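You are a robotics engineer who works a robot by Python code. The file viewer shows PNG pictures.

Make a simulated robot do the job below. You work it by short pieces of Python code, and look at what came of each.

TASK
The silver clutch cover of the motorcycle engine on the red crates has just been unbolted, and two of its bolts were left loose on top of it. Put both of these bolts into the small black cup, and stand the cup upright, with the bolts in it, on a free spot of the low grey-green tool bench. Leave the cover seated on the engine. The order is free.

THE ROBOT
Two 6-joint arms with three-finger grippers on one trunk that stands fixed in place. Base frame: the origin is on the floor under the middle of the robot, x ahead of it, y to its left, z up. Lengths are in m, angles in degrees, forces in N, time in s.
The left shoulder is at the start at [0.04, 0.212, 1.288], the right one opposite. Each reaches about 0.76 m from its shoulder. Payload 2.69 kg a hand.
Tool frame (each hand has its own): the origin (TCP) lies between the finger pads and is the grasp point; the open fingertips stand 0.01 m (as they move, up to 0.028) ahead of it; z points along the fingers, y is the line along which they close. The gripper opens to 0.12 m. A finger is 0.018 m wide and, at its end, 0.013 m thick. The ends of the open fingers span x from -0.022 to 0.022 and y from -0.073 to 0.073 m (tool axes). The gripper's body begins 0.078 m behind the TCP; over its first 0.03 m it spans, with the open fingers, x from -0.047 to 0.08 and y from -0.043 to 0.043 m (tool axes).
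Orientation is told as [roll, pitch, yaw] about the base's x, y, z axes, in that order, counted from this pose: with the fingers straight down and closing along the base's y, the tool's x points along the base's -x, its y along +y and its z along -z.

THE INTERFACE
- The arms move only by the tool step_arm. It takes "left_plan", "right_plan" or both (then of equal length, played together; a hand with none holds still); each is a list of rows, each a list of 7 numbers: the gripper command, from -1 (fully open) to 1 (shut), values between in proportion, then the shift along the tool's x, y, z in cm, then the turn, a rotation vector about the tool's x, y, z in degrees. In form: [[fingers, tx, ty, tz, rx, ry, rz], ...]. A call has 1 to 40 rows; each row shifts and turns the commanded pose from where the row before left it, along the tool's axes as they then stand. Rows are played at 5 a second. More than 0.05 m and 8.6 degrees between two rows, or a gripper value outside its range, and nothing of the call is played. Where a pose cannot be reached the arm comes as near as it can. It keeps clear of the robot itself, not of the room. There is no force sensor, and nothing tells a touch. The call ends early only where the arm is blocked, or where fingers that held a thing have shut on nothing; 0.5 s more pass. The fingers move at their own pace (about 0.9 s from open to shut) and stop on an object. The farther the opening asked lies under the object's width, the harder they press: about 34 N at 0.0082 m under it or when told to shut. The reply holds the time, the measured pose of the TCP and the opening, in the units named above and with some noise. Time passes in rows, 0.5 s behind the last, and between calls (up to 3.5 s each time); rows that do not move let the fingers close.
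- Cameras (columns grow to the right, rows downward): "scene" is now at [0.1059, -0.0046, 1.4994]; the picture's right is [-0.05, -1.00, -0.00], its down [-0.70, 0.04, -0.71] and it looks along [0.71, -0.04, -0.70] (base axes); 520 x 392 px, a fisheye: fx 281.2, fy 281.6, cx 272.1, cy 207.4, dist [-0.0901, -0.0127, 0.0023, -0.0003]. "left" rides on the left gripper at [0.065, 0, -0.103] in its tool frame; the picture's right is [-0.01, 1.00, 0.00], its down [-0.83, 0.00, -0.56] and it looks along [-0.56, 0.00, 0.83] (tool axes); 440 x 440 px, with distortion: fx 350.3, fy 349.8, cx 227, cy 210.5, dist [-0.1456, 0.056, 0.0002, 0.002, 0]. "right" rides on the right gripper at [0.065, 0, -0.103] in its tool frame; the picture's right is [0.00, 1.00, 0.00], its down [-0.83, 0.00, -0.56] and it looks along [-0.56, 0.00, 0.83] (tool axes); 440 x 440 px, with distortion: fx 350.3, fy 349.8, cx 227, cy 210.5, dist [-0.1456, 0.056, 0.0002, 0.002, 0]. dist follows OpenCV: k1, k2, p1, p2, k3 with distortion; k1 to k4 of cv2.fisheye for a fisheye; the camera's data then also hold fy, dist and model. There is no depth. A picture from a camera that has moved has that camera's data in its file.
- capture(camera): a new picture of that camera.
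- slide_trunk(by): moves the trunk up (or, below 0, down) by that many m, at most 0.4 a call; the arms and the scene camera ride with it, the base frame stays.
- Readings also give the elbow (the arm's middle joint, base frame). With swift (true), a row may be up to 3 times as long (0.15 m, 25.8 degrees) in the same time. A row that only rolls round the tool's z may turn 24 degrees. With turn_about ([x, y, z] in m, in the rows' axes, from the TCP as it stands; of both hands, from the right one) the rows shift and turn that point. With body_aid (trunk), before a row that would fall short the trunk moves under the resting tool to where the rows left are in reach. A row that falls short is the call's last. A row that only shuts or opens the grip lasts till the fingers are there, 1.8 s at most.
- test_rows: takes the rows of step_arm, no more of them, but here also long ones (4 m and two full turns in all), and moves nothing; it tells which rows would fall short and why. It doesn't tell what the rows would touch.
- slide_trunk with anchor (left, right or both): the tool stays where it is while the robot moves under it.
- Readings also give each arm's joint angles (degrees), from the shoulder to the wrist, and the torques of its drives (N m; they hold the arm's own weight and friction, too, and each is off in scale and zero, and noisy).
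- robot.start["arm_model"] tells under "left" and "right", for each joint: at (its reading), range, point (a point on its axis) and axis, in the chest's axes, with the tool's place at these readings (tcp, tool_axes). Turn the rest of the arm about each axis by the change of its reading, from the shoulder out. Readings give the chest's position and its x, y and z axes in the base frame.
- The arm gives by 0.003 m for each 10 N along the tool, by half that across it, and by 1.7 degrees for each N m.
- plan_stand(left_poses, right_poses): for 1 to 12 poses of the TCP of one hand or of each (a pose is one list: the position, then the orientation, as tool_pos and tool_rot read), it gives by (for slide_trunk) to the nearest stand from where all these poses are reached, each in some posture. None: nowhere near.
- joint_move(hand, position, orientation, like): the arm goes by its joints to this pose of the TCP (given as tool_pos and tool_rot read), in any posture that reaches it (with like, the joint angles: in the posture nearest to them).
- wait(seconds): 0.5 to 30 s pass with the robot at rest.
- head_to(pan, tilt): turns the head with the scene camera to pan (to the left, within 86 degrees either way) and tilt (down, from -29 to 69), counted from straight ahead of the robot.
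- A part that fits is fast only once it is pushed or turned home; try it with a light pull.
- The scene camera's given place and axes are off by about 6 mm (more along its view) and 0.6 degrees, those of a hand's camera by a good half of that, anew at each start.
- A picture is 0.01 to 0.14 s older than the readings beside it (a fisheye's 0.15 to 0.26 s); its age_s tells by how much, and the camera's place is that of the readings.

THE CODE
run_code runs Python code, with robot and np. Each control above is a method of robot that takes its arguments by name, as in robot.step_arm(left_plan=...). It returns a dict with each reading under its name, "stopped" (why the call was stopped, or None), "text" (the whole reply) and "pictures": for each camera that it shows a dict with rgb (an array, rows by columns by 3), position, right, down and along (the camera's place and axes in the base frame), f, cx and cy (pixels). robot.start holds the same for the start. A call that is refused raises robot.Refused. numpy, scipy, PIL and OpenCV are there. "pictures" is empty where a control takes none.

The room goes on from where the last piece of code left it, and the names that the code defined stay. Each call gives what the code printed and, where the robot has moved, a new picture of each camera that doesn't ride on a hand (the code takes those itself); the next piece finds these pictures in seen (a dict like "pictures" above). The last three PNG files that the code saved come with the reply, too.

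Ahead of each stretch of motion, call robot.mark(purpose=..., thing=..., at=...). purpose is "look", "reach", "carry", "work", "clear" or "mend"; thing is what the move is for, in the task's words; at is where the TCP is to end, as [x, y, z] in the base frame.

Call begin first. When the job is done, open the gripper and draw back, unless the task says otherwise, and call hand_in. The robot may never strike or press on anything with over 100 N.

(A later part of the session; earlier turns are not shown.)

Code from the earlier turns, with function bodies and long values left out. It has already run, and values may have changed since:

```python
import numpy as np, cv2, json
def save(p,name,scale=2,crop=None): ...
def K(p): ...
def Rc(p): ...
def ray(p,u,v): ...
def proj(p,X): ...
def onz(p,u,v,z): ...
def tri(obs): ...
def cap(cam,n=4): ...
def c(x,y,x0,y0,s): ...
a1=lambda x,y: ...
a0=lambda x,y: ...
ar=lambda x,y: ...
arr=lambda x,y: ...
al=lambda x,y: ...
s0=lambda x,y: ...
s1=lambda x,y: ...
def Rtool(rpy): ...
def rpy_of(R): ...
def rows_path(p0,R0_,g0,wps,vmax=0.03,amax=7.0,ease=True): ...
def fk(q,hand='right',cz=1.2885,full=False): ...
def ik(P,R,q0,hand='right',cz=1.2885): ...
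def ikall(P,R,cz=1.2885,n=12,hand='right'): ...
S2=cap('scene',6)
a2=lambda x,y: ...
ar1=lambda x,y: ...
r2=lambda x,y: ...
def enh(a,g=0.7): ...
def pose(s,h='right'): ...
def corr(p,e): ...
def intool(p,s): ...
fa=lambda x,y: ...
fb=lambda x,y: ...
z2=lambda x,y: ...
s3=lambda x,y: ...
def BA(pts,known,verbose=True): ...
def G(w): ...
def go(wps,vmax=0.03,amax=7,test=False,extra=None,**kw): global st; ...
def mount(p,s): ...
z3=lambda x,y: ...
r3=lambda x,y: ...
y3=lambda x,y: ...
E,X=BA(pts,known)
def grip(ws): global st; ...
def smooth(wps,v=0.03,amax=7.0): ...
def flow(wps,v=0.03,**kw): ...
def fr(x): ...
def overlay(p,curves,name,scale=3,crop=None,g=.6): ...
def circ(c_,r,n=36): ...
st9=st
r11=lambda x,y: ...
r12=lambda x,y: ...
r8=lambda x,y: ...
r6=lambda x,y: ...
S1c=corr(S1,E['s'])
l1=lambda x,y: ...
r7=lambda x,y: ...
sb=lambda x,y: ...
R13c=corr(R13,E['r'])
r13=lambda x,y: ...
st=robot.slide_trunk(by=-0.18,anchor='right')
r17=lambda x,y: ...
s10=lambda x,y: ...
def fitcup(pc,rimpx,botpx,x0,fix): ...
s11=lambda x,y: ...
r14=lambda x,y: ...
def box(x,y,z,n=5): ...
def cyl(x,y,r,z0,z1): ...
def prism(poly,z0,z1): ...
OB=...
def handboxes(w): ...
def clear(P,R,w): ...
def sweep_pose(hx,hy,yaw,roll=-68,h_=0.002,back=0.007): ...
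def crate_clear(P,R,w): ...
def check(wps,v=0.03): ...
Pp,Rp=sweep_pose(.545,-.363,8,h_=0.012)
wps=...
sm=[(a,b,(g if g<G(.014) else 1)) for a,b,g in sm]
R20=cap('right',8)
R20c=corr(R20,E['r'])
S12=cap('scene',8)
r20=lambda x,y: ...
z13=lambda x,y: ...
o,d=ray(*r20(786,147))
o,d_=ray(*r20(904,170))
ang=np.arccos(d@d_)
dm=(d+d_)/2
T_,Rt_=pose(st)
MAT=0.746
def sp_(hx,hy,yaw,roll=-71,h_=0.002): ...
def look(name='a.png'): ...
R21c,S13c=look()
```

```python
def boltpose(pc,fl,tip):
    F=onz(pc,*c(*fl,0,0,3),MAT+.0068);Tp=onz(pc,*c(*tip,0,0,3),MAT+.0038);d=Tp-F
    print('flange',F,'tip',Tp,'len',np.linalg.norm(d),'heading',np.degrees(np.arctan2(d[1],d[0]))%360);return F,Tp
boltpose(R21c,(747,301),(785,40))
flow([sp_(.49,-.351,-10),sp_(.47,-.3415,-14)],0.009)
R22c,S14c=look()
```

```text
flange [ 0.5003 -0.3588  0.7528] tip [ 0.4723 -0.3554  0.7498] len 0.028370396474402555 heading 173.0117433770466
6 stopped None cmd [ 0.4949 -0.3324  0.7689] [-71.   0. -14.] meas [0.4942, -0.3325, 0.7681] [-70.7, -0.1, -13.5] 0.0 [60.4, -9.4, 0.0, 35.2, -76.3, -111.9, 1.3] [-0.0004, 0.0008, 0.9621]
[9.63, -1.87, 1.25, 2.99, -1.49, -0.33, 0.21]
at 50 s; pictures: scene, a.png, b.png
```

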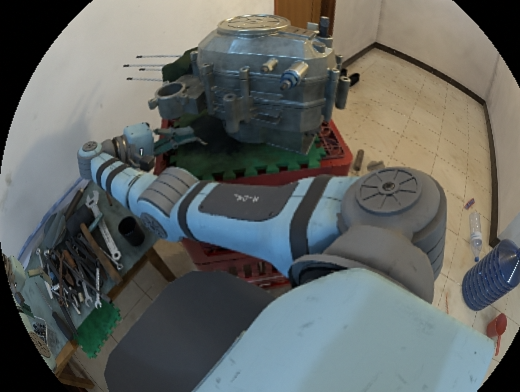

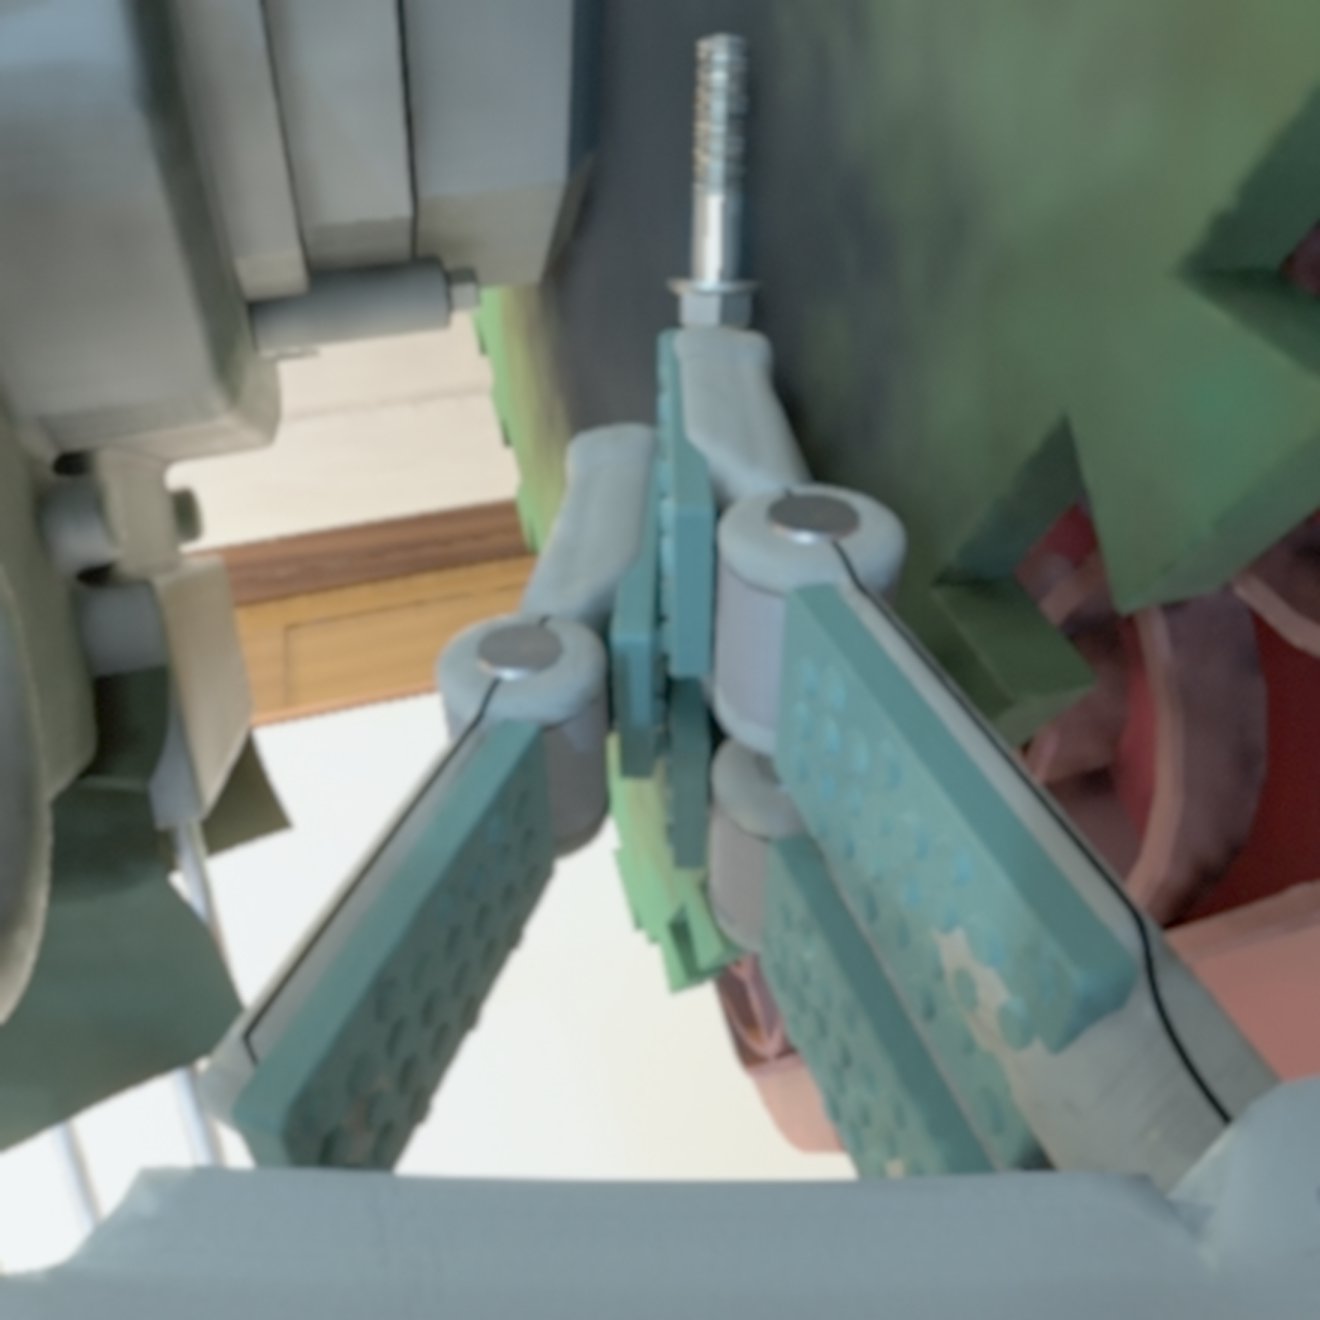

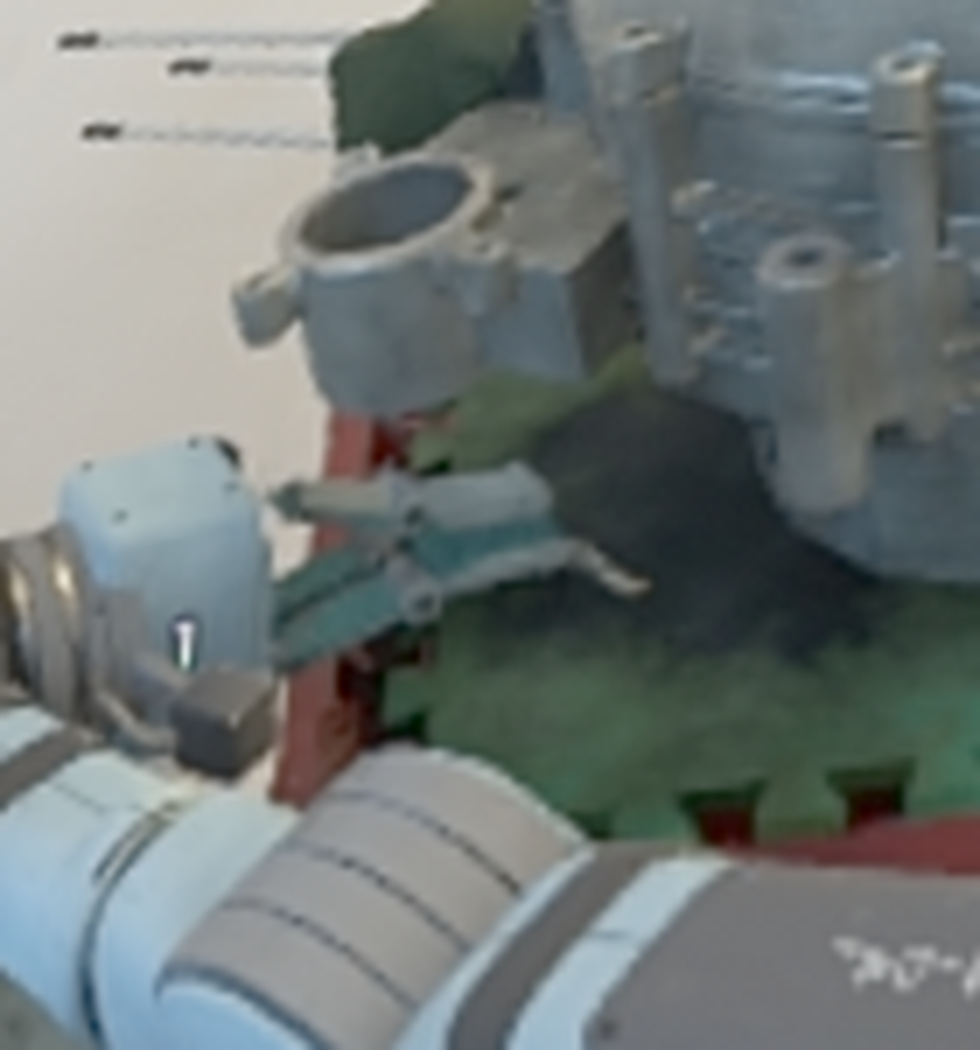

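```python
F,Tp=boltpose(R22c,(714,288),(722,41))
q=np.array(st['right_joint angles'])
for (hx,hy) in [(.471,-.349),(.445,-.338),(.42,-.32)]:
  for cz in (.9621,1.05,1.12):
    for roll in (-65,-55,-45):
      out=[]
      for yaw in (-15,-22,-30,-40):
        P_,R_,_=sp_(hx,hy,yaw,roll);qq,e=ik(P_,R_,q,cz=cz);out.append((yaw,int(qq[3]),int(qq[5]),int(e*1000),int(1000*clear(P_,R_,0)[0])))
      print(hx,hy,cz,roll,out)
```

```text
flange [ 0.4626 -0.3522  0.7528] tip [ 0.4341 -0.3518  0.7498] len 0.028640358767282107 heading 179.23037399418848
0.471 -0.349 0.9621 -65 [(-15, 38, -112, 0, 8), (-22, 12, -111, 5, 7), (-30, 12, -114, 21, 5), (-40, 5, -114, 42, 5)]
0.471 -0.349 0.9621 -55 [(-15, 48, -114, 4, -5), (-22, 26, -114, 2, -6), (-30, 12, -113, 9, -7), (-40, 7, -114, 27, -7)]
0.471 -0.349 0.9621 -45 [(-15, 43, -114, 19, -19), (-22, 26, -114, 13, -20), (-30, 17, -114, 2, -20), (-40, 10, -114, 12, -19)]
0.471 -0.349 1.05 -65 [(-15, 12, -101, 6, 8), (-22, 12, -104, 20, 7), (-30, 12, -106, 36, 5), (-40, 12, -110, 54, 5)]
0.471 -0.349 1.05 -55 [(-15, 34, -106, 0, -5), (-22, 12, -103, 6, -6), (-30, 12, -105, 20, -7), (-40, 12, -108, 37, -7)]
0.471 -0.349 1.05 -45 [(-15, 48, -110, 0, -19), (-22, 34, -109, 0, -20), (-30, 12, -104, 5, -20), (-40, 12, -107, 19, -19)]
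0.471 -0.349 1.12 -65 [(-15, 12, -94, 24, 8), (-22, 12, -96, 38, 7), (-30, 12, -99, 53, 5), (-40, 12, -102, 70, 5)]
0.471 -0.349 1.12 -55 [(-15, 12, -93, 9, -5), (-22, 12, -95, 21, -6), (-30, 12, -97, 35, -7), (-40, 12, -100, 51, -7)]
0.471 -0.349 1.12 -45 [(-15, 29, -97, 0, -19), (-22, 12, -93, 6, -20), (-30, 12, -96, 18, -20), (-40, 12, -98, 32, -19)]
0.445 -0.338 0.9621 -65 [(-15, 57, -114, 4, 12), (-22, 2, -112, 10, 7), (-30, 2, -114, 6, 2), (-40, 2, -114, 30, -2)]
0.445 -0.338 0.9621 -55 [(-15, 67, -114, 18, -2), (-22, 2, -111, 21, -6), (-30, 2, -113, 6, -10), (-40, 2, -114, 13, -14)]
0.445 -0.338 0.9621 -45 [(-15, 72, -114, 37, -15), (-22, 13, -114, 33, -19), (-30, 2, -112, 19, -22), (-40, 2, -114, 4, -22)]
0.445 -0.338 1.05 -65 [(-15, 38, -109, 0, 12), (-22, 12, -107, 4, 7), (-30, 12, -110, 20, 2), (-40, 12, -113, 38, -2)]
0.445 -0.338 1.05 -55 [(-15, 53, -112, 0, -2), (-22, 39, -113, 0, -6), (-30, 12, -109, 3, -10), (-40, 12, -112, 20, -14)]
0.445 -0.338 1.05 -45 [(-15, 62, -114, 3, -15), (-22, 48, -114, 8, -19), (-30, 32, -114, 6, -22), (-40, 12, -110, 2, -22)]
0.445 -0.338 1.12 -65 [(-15, 12, -98, 10, 12), (-22, 12, -100, 23, 7), (-30, 12, -103, 38, 2), (-40, 12, -106, 55, -2)]
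0.445 -0.338 1.12 -55 [(-15, 32, -102, 0, -2), (-22, 12, -98, 6, -6), (-30, 12, -101, 19, -10), (-40, 12, -104, 35, -14)]
0.445 -0.338 1.12 -45 [(-15, 50, -106, 0, -15), (-22, 38, -106, 0, -19), (-30, 12, -99, 2, -22), (-40, 12, -102, 15, -22)]
0.42 -0.32 0.9621 -65 [(-15, 70, -114, 9, 26), (-22, 67, -114, 29, 18), (-30, 64, -114, 52, 8), (-40, 2, -114, 38, -1)]
0.42 -0.32 0.9621 -55 [(-15, 79, -114, 23, 11), (-22, 76, -114, 41, 2), (-30, 2, -114, 27, -2), (-40, 2, -114, 29, -9)]
0.42 -0.32 0.9621 -45 [(-15, 87, -114, 43, -1), (-22, 84, -114, 57, -5), (-30, 2, -114, 37, -10), (-40, 2, -114, 29, -17)]
0.42 -0.32 1.05 -65 [(-15, 53, -112, 0, 26), (-22, 33, -114, 5, 18), (-30, 12, -114, 5, 8), (-40, 5, -114, 23, -1)]
0.42 -0.32 1.05 -55 [(-15, 65, -114, 1, 11), (-22, 53, -114, 16, 2), (-30, 18, -114, 11, -2), (-40, 9, -114, 3, -9)]
0.42 -0.32 1.05 -45 [(-15, 74, -114, 17, -1), (-22, 64, -114, 28, -5), (-30, 23, -114, 26, -10), (-40, 13, -114, 14, -17)]
0.42 -0.32 1.12 -65 [(-15, 25, -104, 0, 26), (-22, 12, -104, 10, 18), (-30, 12, -106, 24, 8), (-40, 12, -109, 40, -1)]
0.42 -0.32 1.12 -55 [(-15, 50, -107, 0, 11), (-22, 35, -108, 0, 2), (-30, 12, -104, 4, -2), (-40, 12, -107, 19, -9)]
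0.42 -0.32 1.12 -45 [(-15, 63, -110, 0, -1), (-22, 54, -112, 0, -5), (-30, 43, -113, 0, -10), (-40, 18, -108, 0, -17)]
at 50 s; pictures: none, as the robot has not moved
```

```python
ALL=np.vstack(list(OB.values()));ALL=ALL[(ALL[:,1]>-.40)&(ALL[:,0]<.56)]
def clear2(P,R,w,O=ALL[::2]):
    L=(O-P)@R;m=9
    for b in handboxes(w)[2:]:
        b=np.array(b);q_=np.abs(L-b.mean(1))-(b[:,1]-b[:,0])/2
        m=min(m,(np.linalg.norm(np.maximum(q_,0),axis=1)+np.minimum(q_.max(1),0)).min())
        if m<.004:break
    return m
print(len(ALL))
for pt in [(.4626,-.352),(.44,-.352),(.42,-.345),(.40,-.342),(.385,-.338),(.37,-.335),(.385,-.325)]:
    out=[]
    for yaw in (0,-15,-30,-45,-60,-90):
        best=None
        cand=sorted([(np.degrees(np.arccos(-Rtool([r_,-t_,0])[2,2])),r_,t_) for r_ in range(-25,21,5) for t_ in range(0,56,4)])
        for tot,r_,t_ in cand:
            if tot<12: continue
            R_=Rtool([r_,-t_,yaw]);P_=np.array([*pt,MAT+.007])-R_@[.006,0,.027]
            if clear2(P_,R_,.024)>=.006: best=(yaw,int(tot),r_,t_);break
        out.append(best)
    print(pt,out)
```

```text
5153
(0.4626, -0.352) [None, (-15, 47, -20, 44), (-30, 44, -10, 44), (-45, 43, 0, 44), (-60, 44, -5, 44), (-90, 51, 20, 48)]
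(0.44, -0.352) [None, (-15, 39, -25, 32), (-30, 37, -10, 36), (-45, 39, 0, 40), (-60, 39, 0, 40), (-90, 38, 15, 36)]
(0.42, -0.345) [None, (-15, 34, -25, 24), (-30, 31, -15, 28), (-45, 32, -5, 32), (-60, 31, 0, 32), (-90, 33, 10, 32)]
(0.4, -0.342) [(0, 26, -25, 8), (-15, 29, -25, 16), (-30, 27, -20, 20), (-45, 28, -15, 24), (-60, 29, -10, 28), (-90, 28, 5, 28)]
(0.385, -0.338) [(0, 24, -25, 0), (-15, 26, -25, 8), (-30, 25, -20, 16), (-45, 24, -15, 20), (-60, 28, -15, 24), (-90, 23, 0, 24)]
(0.37, -0.335) [(0, 24, -25, 0), (-15, 24, -25, 0), (-30, 25, -25, 4), (-45, 27, -25, 12), (-60, 27, -20, 20), (-90, 24, -5, 24)]
(0.385, -0.325) [(0, 20, -20, 0), (-15, 20, -20, 4), (-30, 19, -15, 12), (-45, 15, -10, 12), (-60, 18, -10, 16), (-90, 15, 0, 16)]
at 50 s; pictures: none, as the robot has not moved
```

```python
def ok_(hx,hy,yaw,roll,cz):
    P_,R_,_=sp_(hx,hy,yaw,roll)
    if clear2(P_,R_,0)<.007: return None
    W=P_-.2204*R_[:,2]
    if np.linalg.norm(W-[.04,-.212,cz])>.531: return None
    qq,e=ik(P_,R_,[45,-9,0,50,-70,-105,5],cz=cz)
    return qq if e<.0003 and qq[5]>-113.5 else None
paths={}
for cz in (1.0,1.04,1.08,1.12):
    p_=np.array([.469,-.353]);yaw=-8;out=[]
    while p_[0]>.39:
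        best=None
        for y_ in range(yaw-4,yaw+8,2):
            for roll in range(-71,-40,3):
                if ok_(*p_,y_,roll,cz) is not None: best=(y_,roll);break
            if best:break
        if not best: out.append('x');break
        yaw=best[0];out.append((*p_.round(3).tolist(),)+best)
        a=np.radians(180+yaw);p_=p_+.009*np.array([np.cos(a),np.sin(a)])
    paths[cz]=out;print(cz,out)
```

```text
1.0 [(0.469, -0.353, -12, -71), (0.46, -0.351, -16, -68), (0.452, -0.349, -18, -71), (0.443, -0.346, -16, -71), (0.434, -0.343, -14, -71), (0.426, -0.341, -14, -71), (0.417, -0.339, -14, -71), (0.408, -0.337, -14, -71), (0.399, -0.335, -14, -71), (0.391, -0.332, -14, -71)]
1.04 [(0.469, -0.353, -10, -68), (0.46, -0.351, -12, -68), (0.451, -0.35, -14, -68), (0.443, -0.347, -16, -71), (0.434, -0.345, -18, -71), (0.425, -0.342, -20, -71), (0.417, -0.339, -16, -71), (0.408, -0.337, -16, -71), (0.4, -0.334, -16, -71), (0.391, -0.332, -16, -71)]
1.08 [(0.469, -0.353, -6, -68), (0.46, -0.352, -8, -68), (0.451, -0.351, -10, -68), (0.442, -0.349, -12, -68), (0.433, -0.347, -12, -71), (0.425, -0.346, -16, -71), (0.416, -0.343, -18, -71), (0.407, -0.34, -20, -71), (0.399, -0.337, -20, -71), (0.391, -0.334, -18, -71)]
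1.12 [(0.469, -0.353, -2, -65), (0.46, -0.353, -4, -65), (0.451, -0.352, -4, -68), (0.442, -0.351, -6, -68), (0.433, -0.35, -10, -68), (0.424, -0.349, -10, -68), (0.415, -0.347, -14, -68), (0.407, -0.345, -16, -68), (0.398, -0.343, -20, -68)]
at 50 s; pictures: none, as the robot has not moved
```

```python
for pc,sc,fl,tp,sfl,stp in [(R21c,S13c,(747,301),(785,40),(512,508),(568,551)),(R22c,S14c,(714,288),(722,41),(583,556),(646,589))]:
    print(tri([(pc,)+c(*fl,0,0,3),(sc,)+c(*sfl,115,60,7)]),tri([(pc,)+c(*tp,0,0,3),(sc,)+c(*stp,115,60,7)]))
r21=lambda x,y:(R21c,)+c(x,y,0,0,3);r22=lambda x,y:(R22c,)+c(x,y,0,0,3)
print('notch',tri([r20(1221,57),r21(960,399)]),tri([r21(1047,296),r22(930,586)]),tri([r20(1222,285),r21(987,566)]))
save(np.hstack([enh(R21c,.7)[75:135,210:280],enh(R22c,.7)[75:135,210:280]]),'a.png',11)
T_,Rt_=pose(st)
overlay(S14c,[np.array([F,Tp]),np.array([[.022,0,.0265],[.022,.013,.0265],[.009,-.013,.0265],[-.009,-.013,.0265]])@Rt_.T+T_],'b.png',20,(175,115,220,155))
```

```text
(array([ 0.4999, -0.3539,  0.7559]), [0.0013, 0.0013]) (array([ 0.4725, -0.3527,  0.7511]), [0.0002, 0.0002])
(array([ 0.4629, -0.3513,  0.7537]), [0.0006, 0.0006]) (array([ 0.4349, -0.352 ,  0.751 ]), [0.0014, 0.0014])
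notch (array([ 0.5038, -0.3237,  0.7456]), [0.0006, 0.0006]) (array([ 0.4916, -0.3133,  0.7458]), [0.0002, 0.0002]) (array([ 0.5179, -0.3168,  0.7455]), [0.0006, 0.0006])
at 50 s; pictures: a.png, b.png
```

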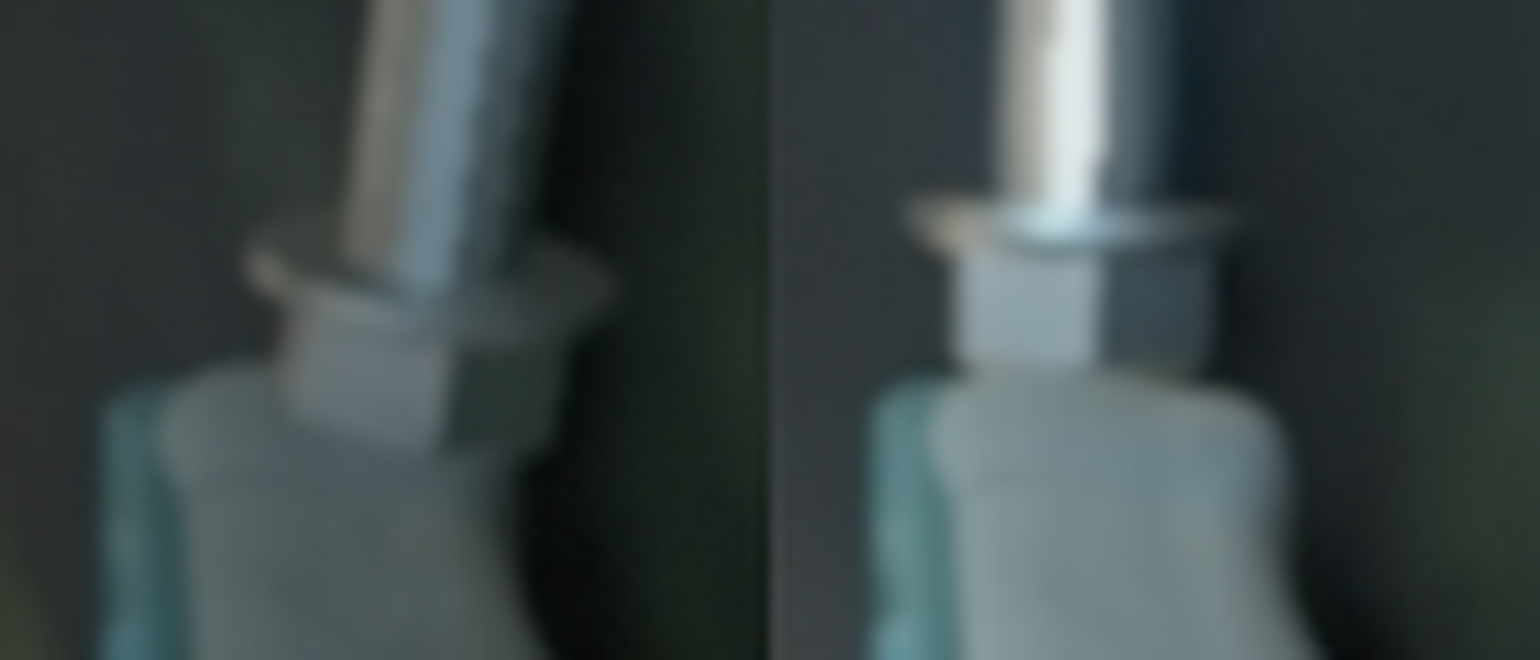

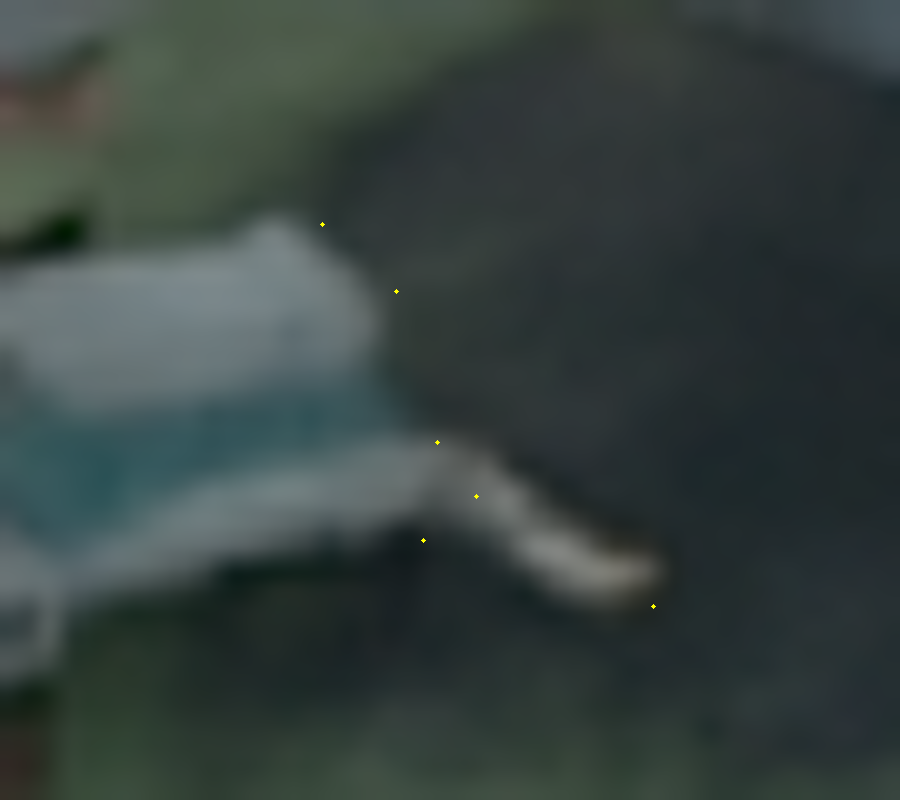

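```python
wps=[sp_(.476,-.345,-12,h_=.0025),sp_(.476,-.357,-11,h_=.0025),sp_(.468,-.3565,-13),sp_(.452,-.351,-13.5),sp_(.436,-.345,-13)]
flow(wps,0.009)
R23c,S15c=look()
```

```text
9 stopped None cmd [ 0.4608 -0.3355  0.7689] [-71.   0. -13.] meas [0.4635, -0.3348, 0.7691] [-70.7, 0.2, -13.0] 0.0 [48.6, -10.3, 0.0, 59.8, -83.4, -113.0, -12.8] [-0.0003, 0.0009, 0.9621]
[8.48, -2.06, 1.11, 3.07, -1.46, 0.11, 0.2]
at 52 s; pictures: scene, a.png, b.png
```

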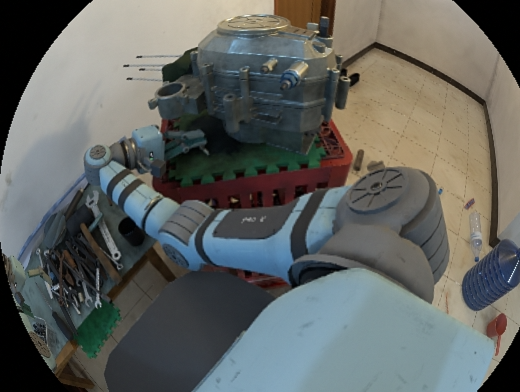

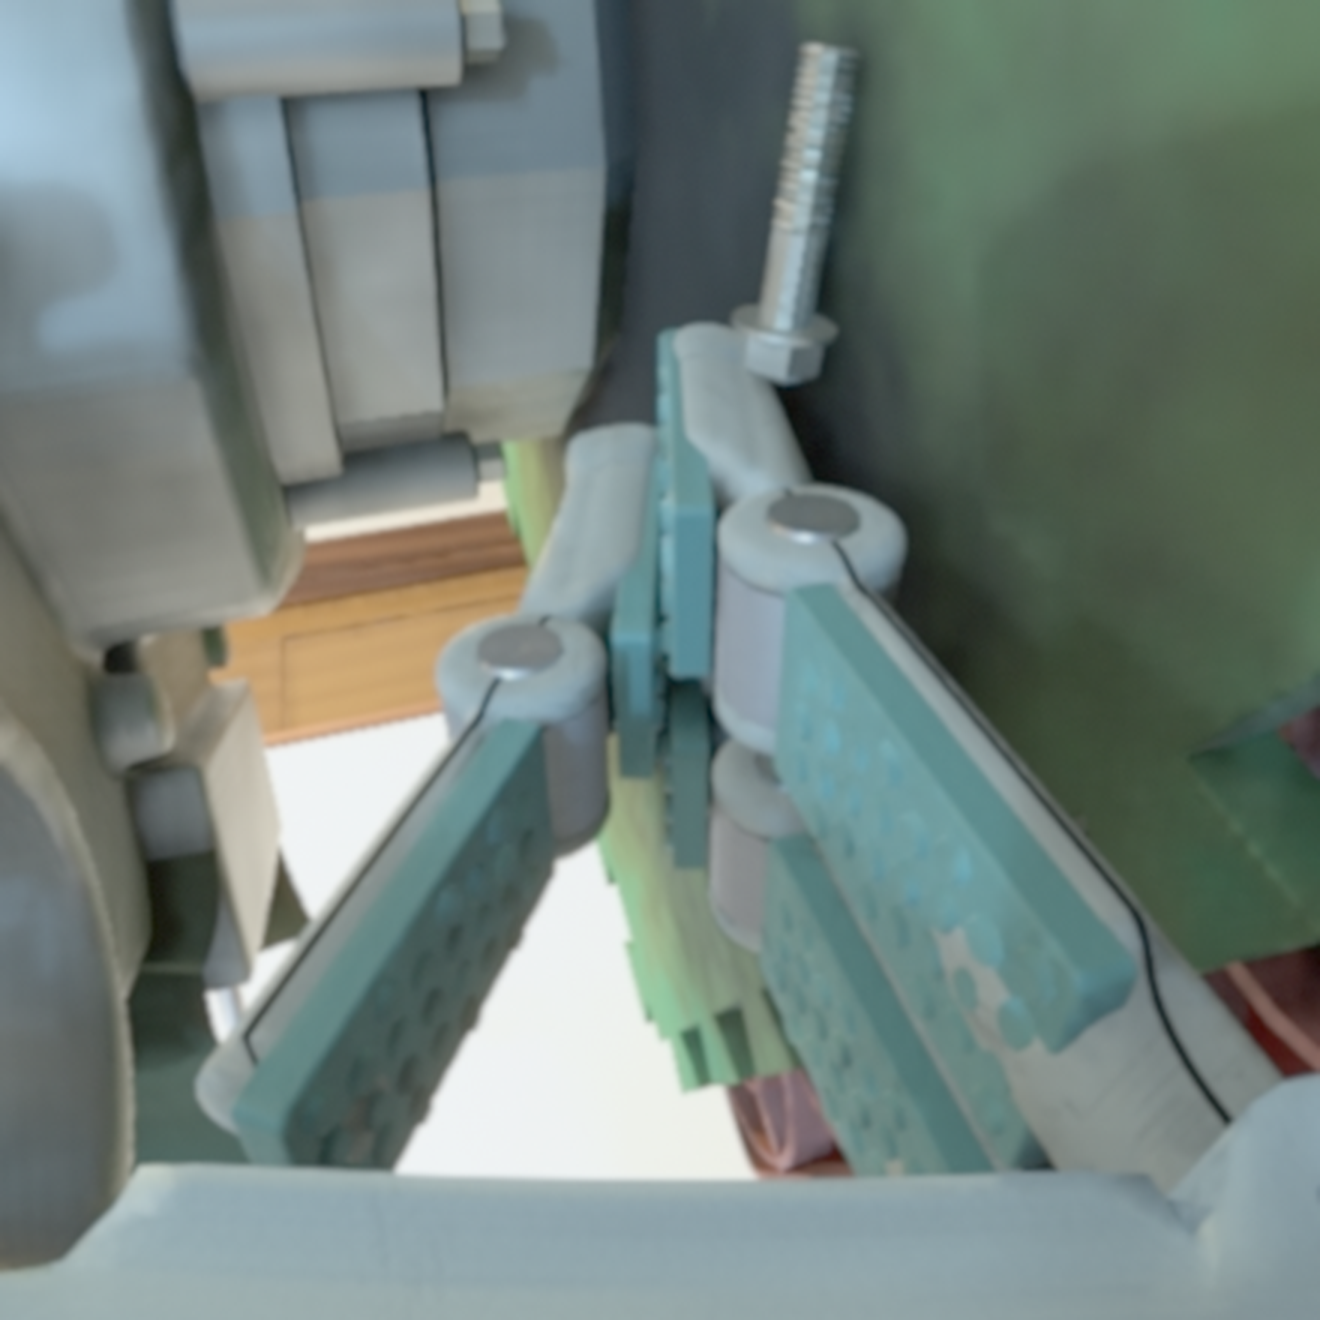

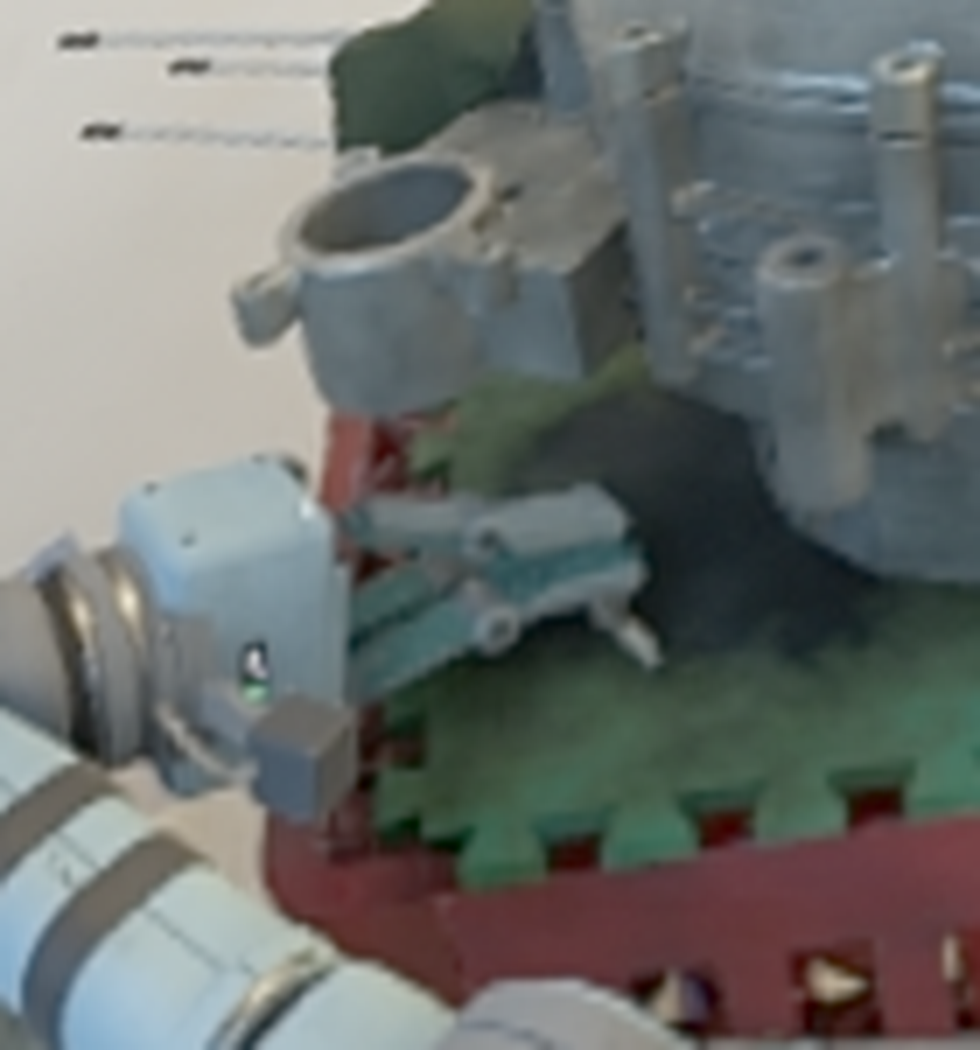

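```python
F,Tp=boltpose(R23c,(785,326),(830,52));print(tri([(R23c,)+c(785,326,0,0,3),(S15c,)+c(612,612,115,60,7)]))
flow([sp_(.408,-.323,-13)],0.009)
R24c,S16c=look()
```

```text
flange [ 0.4356 -0.3362  0.7528] tip [ 0.4088 -0.3292  0.7498] len 0.02781961269429898 heading 165.44737152988694
(array([ 0.4361, -0.3381,  0.7525]), [0.0006, 0.0006])
6 stopped None cmd [ 0.4328 -0.3135  0.7689] [-71.   0. -13.] meas [0.4335, -0.3132, 0.7688] [-70.6, 0.1, -12.5] 0.0 [41.9, -14.9, 0.0, 71.5, -90.3, -113.3, -18.6] [-0.0004, 0.0009, 0.9621]
[8.06, -2.61, 1.42, 2.49, -1.34, 0.33, 0.18]
at 54 s; pictures: scene, a.png, b.png
```

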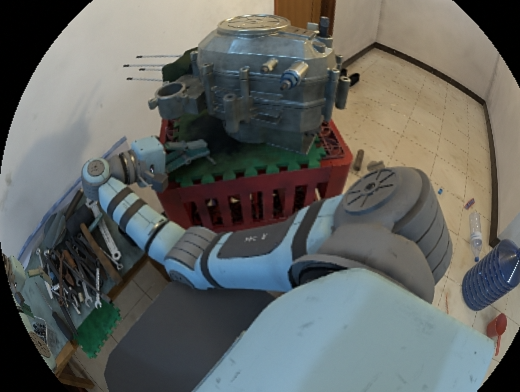

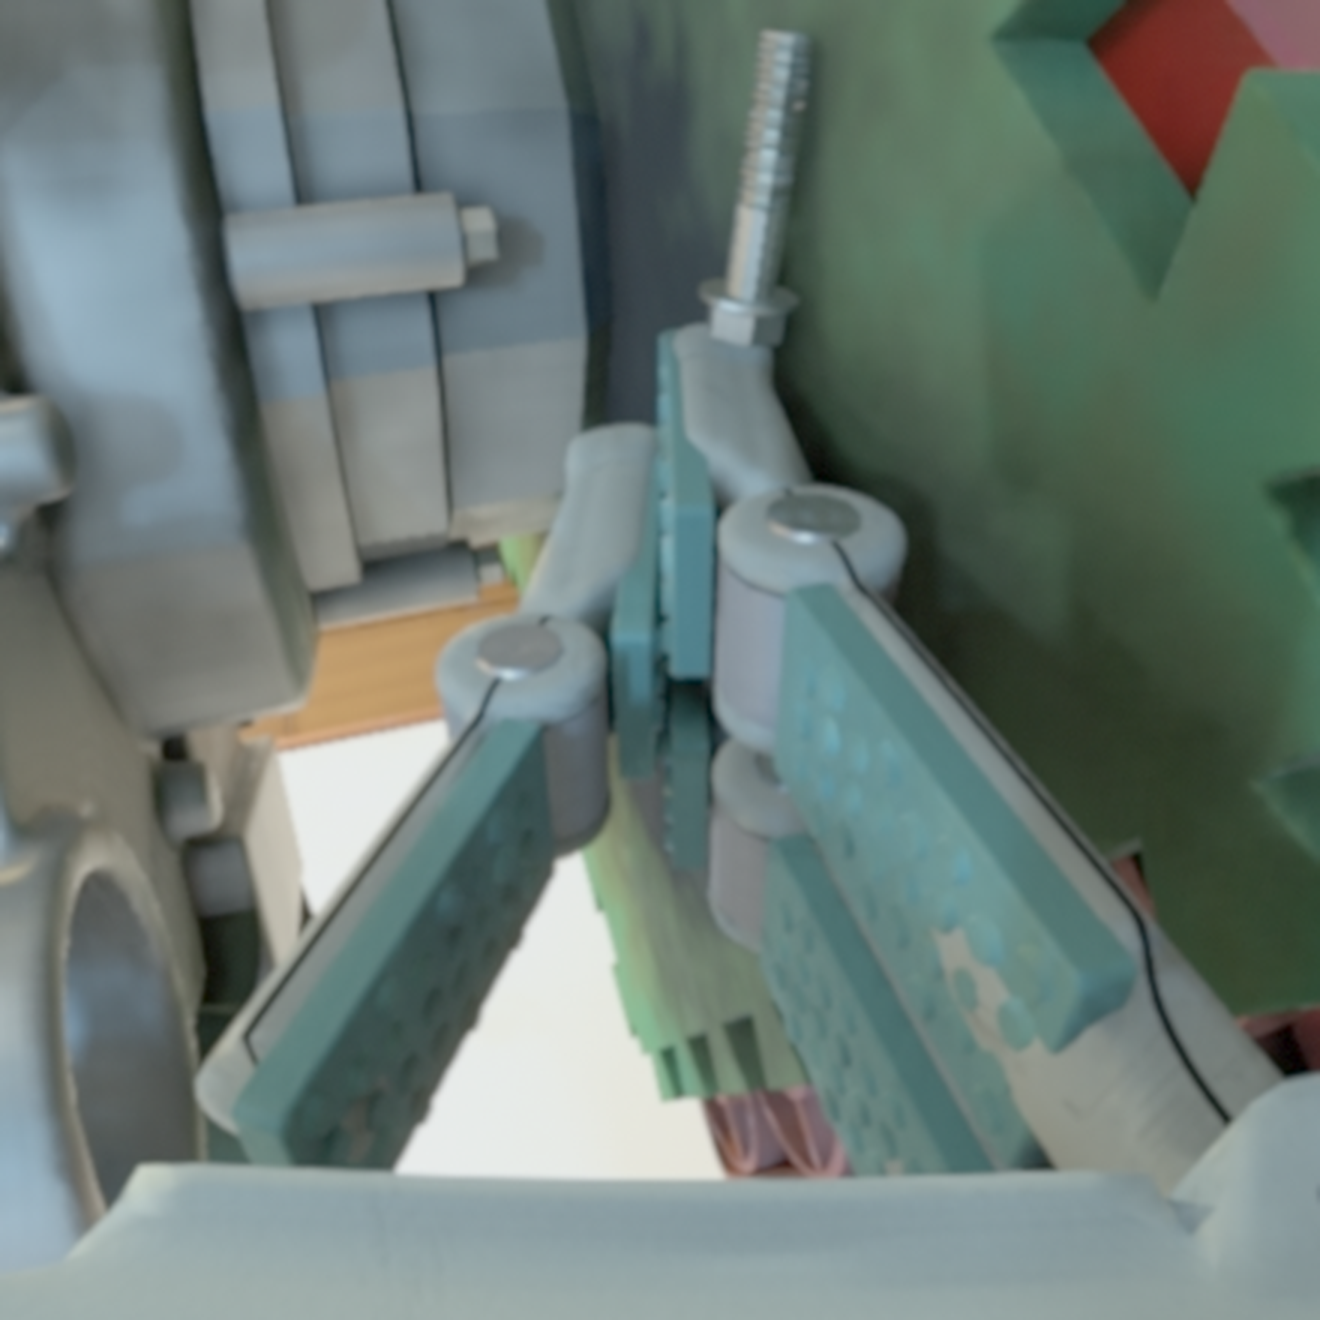

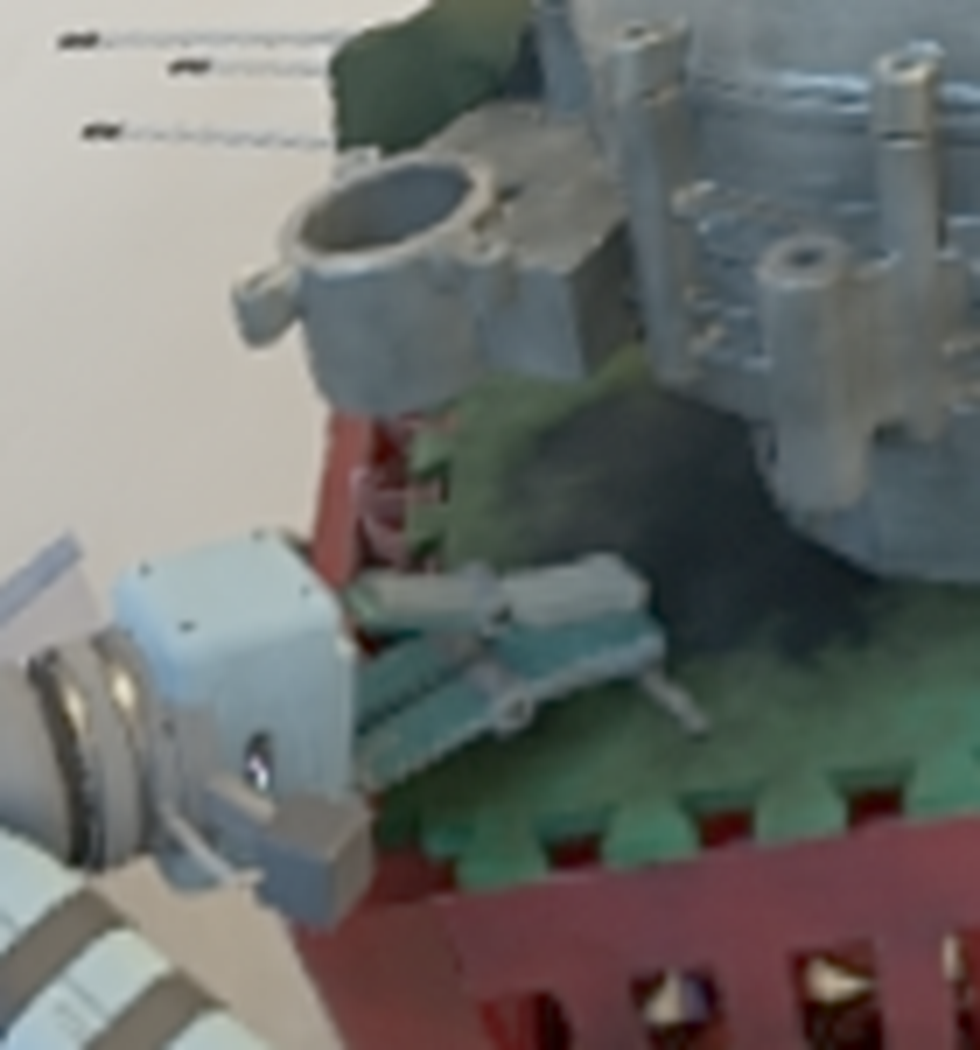

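```python
F,Tp=boltpose(R24c,(749,297),(786,39))
print('notch',onz(R24c,*c(992,39,0,0,3),MAT),onz(R24c,*c(1155,300,0,0,3),MAT))
print('boss4',tri([s11(876,155),(S1c,)+a1(573,627)[1:],(corr(S2,E['s']),)+a2(587,687)[1:]]),'pin',tri([s11(1040,152),(S1c,)+a1(693,675)[1:]]),'pin2',tri([s10(853,260),(S1c,)+a1(775,828)[1:]]))
for fx in (0,-.0065,-.014):
  for yaw in (-14,-22,-30):
    for roll,tilt in [(-10,4),(-14,0),(-14,4),(-14,8),(-17,0),(-17,4),(-20,0)]:
        R_=Rtool([roll,-tilt,yaw]);P_=F-R_@[fx,0,.026];print(fx,yaw,roll,tilt,clear(P_,R_,.024),end=' | ')
    print()
R_=Rtool([-15,-3,-14]);P_=F-R_@[-.0065,0,.026]
for cz in (1.15,1.2,1.25,1.3,1.36): print(cz,[ (x[0].round(0),round(x[1],3)) for x in (ik(P_,R_,[20,0,0,90,0,-90,10],cz=cz),ik(P_+[0,.03,.04],R_,[20,0,0,90,0,-90,10],cz=cz))])
```

```text
flange [ 0.4029 -0.3239  0.7528] tip [ 0.3761 -0.3173  0.7498] len 0.027754104017272428 heading 166.19023182347678
notch [ 0.381 -0.286  0.746] [ 0.4006 -0.2661  0.746 ]
boss4 (array([ 0.3368, -0.3763,  0.9516]), [0.0002, 0.0005, 0.0007]) pin (array([ 0.2923, -0.373 ,  0.9655]), [0.0011, 0.0011]) pin2 (array([ 0.2439, -0.3476,  0.9607]), [0.001, 0.001])
0 -14 -10 4 (-0.0062, 'ear1', 5) | 0 -14 -14 0 (-0.0043, 'ear1', 5) | 0 -14 -14 4 (-0.0028, 'ear1', 5) | 0 -14 -14 8 (0.0023, 'ear1', 5) | 0 -14 -17 0 (-0.0035, 'block', 4) | 0 -14 -17 4 (0.0006, 'ear1', 5) | 0 -14 -20 0 (0.0009, 'block', 4) | 
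0 -22 -10 4 (-0.0079, 'ear1', 5) | 0 -22 -14 0 (-0.009, 'ear1', 5) | 0 -22 -14 4 (-0.0064, 'ear1', 5) | 0 -22 -14 8 (0.0006, 'ear1', 5) | 0 -22 -17 0 (-0.0038, 'ear1', 5) | 0 -22 -17 4 (-0.003, 'ear1', 5) | 0 -22 -20 0 (-0.0017, 'block', 4) | 
0 -30 -10 4 (-0.0102, 'ear1', 5) | 0 -30 -14 0 (-0.0125, 'ear1', 5) | 0 -30 -14 4 (-0.0092, 'ear1', 5) | 0 -30 -14 8 (-0.0017, 'ear1', 5) | 0 -30 -17 0 (-0.0076, 'ear1', 5) | 0 -30 -17 4 (-0.0065, 'ear1', 5) | 0 -30 -20 0 (-0.0032, 'block', 4) | 
-0.0065 -14 -10 4 (-0.0003, 'ear1', 5) | -0.0065 -14 -14 0 (-0.0031, 'ear1', 5) | -0.0065 -14 -14 4 (-0.0002, 'ear1', 5) | -0.0065 -14 -14 8 (0.0084, 'boss3', 4) | -0.0065 -14 -17 0 (0.0006, 'ear1', 5) | -0.0065 -14 -17 4 (0.0032, 'ear1', 5) | -0.0065 -14 -20 0 (0.003, 'block', 4) | 
-0.0065 -22 -10 4 (-0.002, 'ear1', 5) | -0.0065 -22 -14 0 (-0.0066, 'ear1', 5) | -0.0065 -22 -14 4 (-0.0017, 'ear1', 5) | -0.0065 -22 -14 8 (0.0066, 'ear1', 5) | -0.0065 -22 -17 0 (-0.0033, 'ear1', 5) | -0.0065 -22 -17 4 (-0.0004, 'ear1', 5) | -0.0065 -22 -20 0 (0.0014, 'ear1', 5) | 
-0.0065 -30 -10 4 (-0.004, 'ear1', 5) | -0.0065 -30 -14 0 (-0.0098, 'ear1', 5) | -0.0065 -30 -14 4 (-0.004, 'ear1', 5) | -0.0065 -30 -14 8 (0.0042, 'ear1', 5) | -0.0065 -30 -17 0 (-0.0066, 'ear1', 5) | -0.0065 -30 -17 4 (-0.0031, 'ear1', 5) | -0.0065 -30 -20 0 (-0.0021, 'ear1', 5) | 
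-0.014 -14 -10 4 (0.0007, 'boss3', 4) | -0.014 -14 -14 0 (0.0003, 'ear1', 5) | -0.014 -14 -14 4 (0.0073, 'ear1', 5) | -0.014 -14 -14 8 (0.0084, 'boss3', 4) | -0.014 -14 -17 0 (0.0026, 'ear1', 5) | -0.014 -14 -17 4 (0.0095, 'ear1', 5) | -0.014 -14 -20 0 (0.0081, 'ear1', 5) | 
-0.014 -22 -10 4 (0.0037, 'block', 5) | -0.014 -22 -14 0 (-0.0031, 'ear1', 5) | -0.014 -22 -14 4 (0.0055, 'ear1', 5) | -0.014 -22 -14 8 (0.0141, 'ear1', 5) | -0.014 -22 -17 0 (-0.0009, 'ear1', 5) | -0.014 -22 -17 4 (0.0059, 'ear1', 5) | -0.014 -22 -20 0 (0.0026, 'ear1', 5) | 
-0.014 -30 -10 4 (0.0006, 'block', 5) | -0.014 -30 -14 0 (-0.0054, 'ear1', 5) | -0.014 -30 -14 4 (0.0031, 'ear1', 5) | -0.014 -30 -14 8 (0.0117, 'ear1', 5) | -0.014 -30 -17 0 (-0.0044, 'ear1', 5) | -0.014 -30 -17 4 (0.0032, 'ear1', 5) | -0.014 -30 -20 0 (-0.0014, 'ear1', 5) | 
1.15 [(array([  21.,    9.,    0.,   96.,   -9., -115.,    7.]), np.float64(0.016)), (array([  21.,   -2.,    0.,  103.,  -26., -115.,    1.]), np.float64(0.043))]
1.2 [(array([  20.,    8.,    0.,   89.,   -8., -109.,    9.]), np.float64(0.0)), (array([  21.,    2.,    0.,   96.,  -15., -115.,    6.]), np.float64(0.011))]
1.25 [(array([ 19.,   7.,   0.,  79.,  -8., -98.,  11.]), np.float64(0.0)), (array([  20.,    3.,    0.,   88.,  -13., -108.,    9.]), np.float64(0.0))]
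1.3 [(array([ 20.,   6.,   0.,  66.,  -9., -86.,  13.]), np.float64(0.0)), (array([ 19.,   3.,   0.,  78., -13., -97.,  12.]), np.float64(0.0))]
1.36 [(array([ 26.,   5.,   0.,  41., -11., -67.,  16.]), np.float64(0.0)), (array([ 21.,   2.,   0.,  60., -13., -82.,  16.]), np.float64(0.0))]
at 54 s; pictures: none, as the robot has not moved
```

```python
def edge_h(R_,fx,w=.010):
    Q=np.array([[x,y,.0265] for x in(-.022,.022) for y in(w/2,w/2+.013)]+[[x,y,.0265] for x in(-.009,.009) for y in(-w/2,-w/2-.013)])@R_.T
    lo=Q[:,2].min();return (R_@[fx,w/2,.0265])[2]-lo,(R_@[fx,-w/2,.0265])[2]-lo,lo
def gpose(Fxy,roll,tilt,yaw,fx,h_=0.0,w=.010):
    R_=Rtool([roll,-tilt,yaw]);P_=np.array([*Fxy[:2],0])-R_@[fx,0,.025];P_[2]=MAT+h_-edge_h(R_,fx,w)[2];return P_,R_
for pt in [(.403,-.324),(.394,-.3205),(.387,-.318),(.38,-.3155)]:
    res=[]
    for yaw in (-6,-14,-22):
        for tilt in (-3,0,2,4,6,9):
            for roll in range(-6,-27,-1):
                P_,R_=gpose(pt,roll,tilt,yaw,-.002)
                if clear2(P_,R_,.022)>=.005:
                    a,b,_=edge_h(R_,-.002);res.append((round(b*1000,1),round(a*1000,1),roll,tilt,yaw,clear(P_,R_,.022)));break
    print(pt,sorted(res)[:4])
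T_,Rt_=pose(st);hb=handboxes(0)
overlay(S16c,[box(*hb[i],7)@Rt_.T+T_ for i in (4,5)],'a.png',12,(80,115,190,205),g=.9)
T_,Rt_=pose(st9)
overlay(S16c,[OB[k][::9] for k in('case','boss3','block','ear1','boss5')],'b.png',8,(135,50,275,160),g=.7)
```

```text
(0.403, -0.324) [(np.float64(8.2), np.float64(4.7), -21, 0, -6, (0.0057, 'block', 4)), (np.float64(8.4), np.float64(5.5), -17, 4, -6, (0.0048, 'block', 4)), (np.float64(8.6), np.float64(4.9), -22, 0, -14, (0.0044, 'block', 4)), (np.float64(8.7), np.float64(5.3), -20, 2, -6, (0.0037, 'block', 4))]
(0.394, -0.3205) [(np.float64(6.0), np.float64(3.4), -15, 0, -6, (0.0051, 'ear1', 5)), (np.float64(6.4), np.float64(4.0), -14, 2, -6, (0.0051, 'ear1', 5)), (np.float64(6.8), np.float64(4.6), -13, 4, -14, (0.0047, 'ear1', 5)), (np.float64(6.9), np.float64(5.0), -11, 6, -22, (0.006, 'block', 5))]
(0.387, -0.318) [(np.float64(5.2), np.float64(2.9), -13, 0, -6, (0.0049, 'boss3', 4)), (np.float64(5.2), np.float64(3.3), -11, 2, -22, (0.0055, 'block', 5)), (np.float64(5.6), np.float64(3.1), -14, 0, -14, (0.0038, 'ear1', 5)), (np.float64(5.6), np.float64(3.5), -12, 2, -14, (0.006, 'boss3', 4))]
(0.38, -0.3155) [(np.float64(4.4), np.float64(2.5), -11, 0, -22, (0.0058, 'block', 5)), (np.float64(4.8), np.float64(2.7), -12, 0, -14, (0.0067, 'boss3', 4)), (np.float64(4.8), np.float64(3.1), -10, 2, -22, (0.0061, 'boss3', 4)), (np.float64(5.2), np.float64(2.9), -13, 0, -6, (0.0052, 'boss3', 4))]
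at 54 s; pictures: a.png, b.png
```

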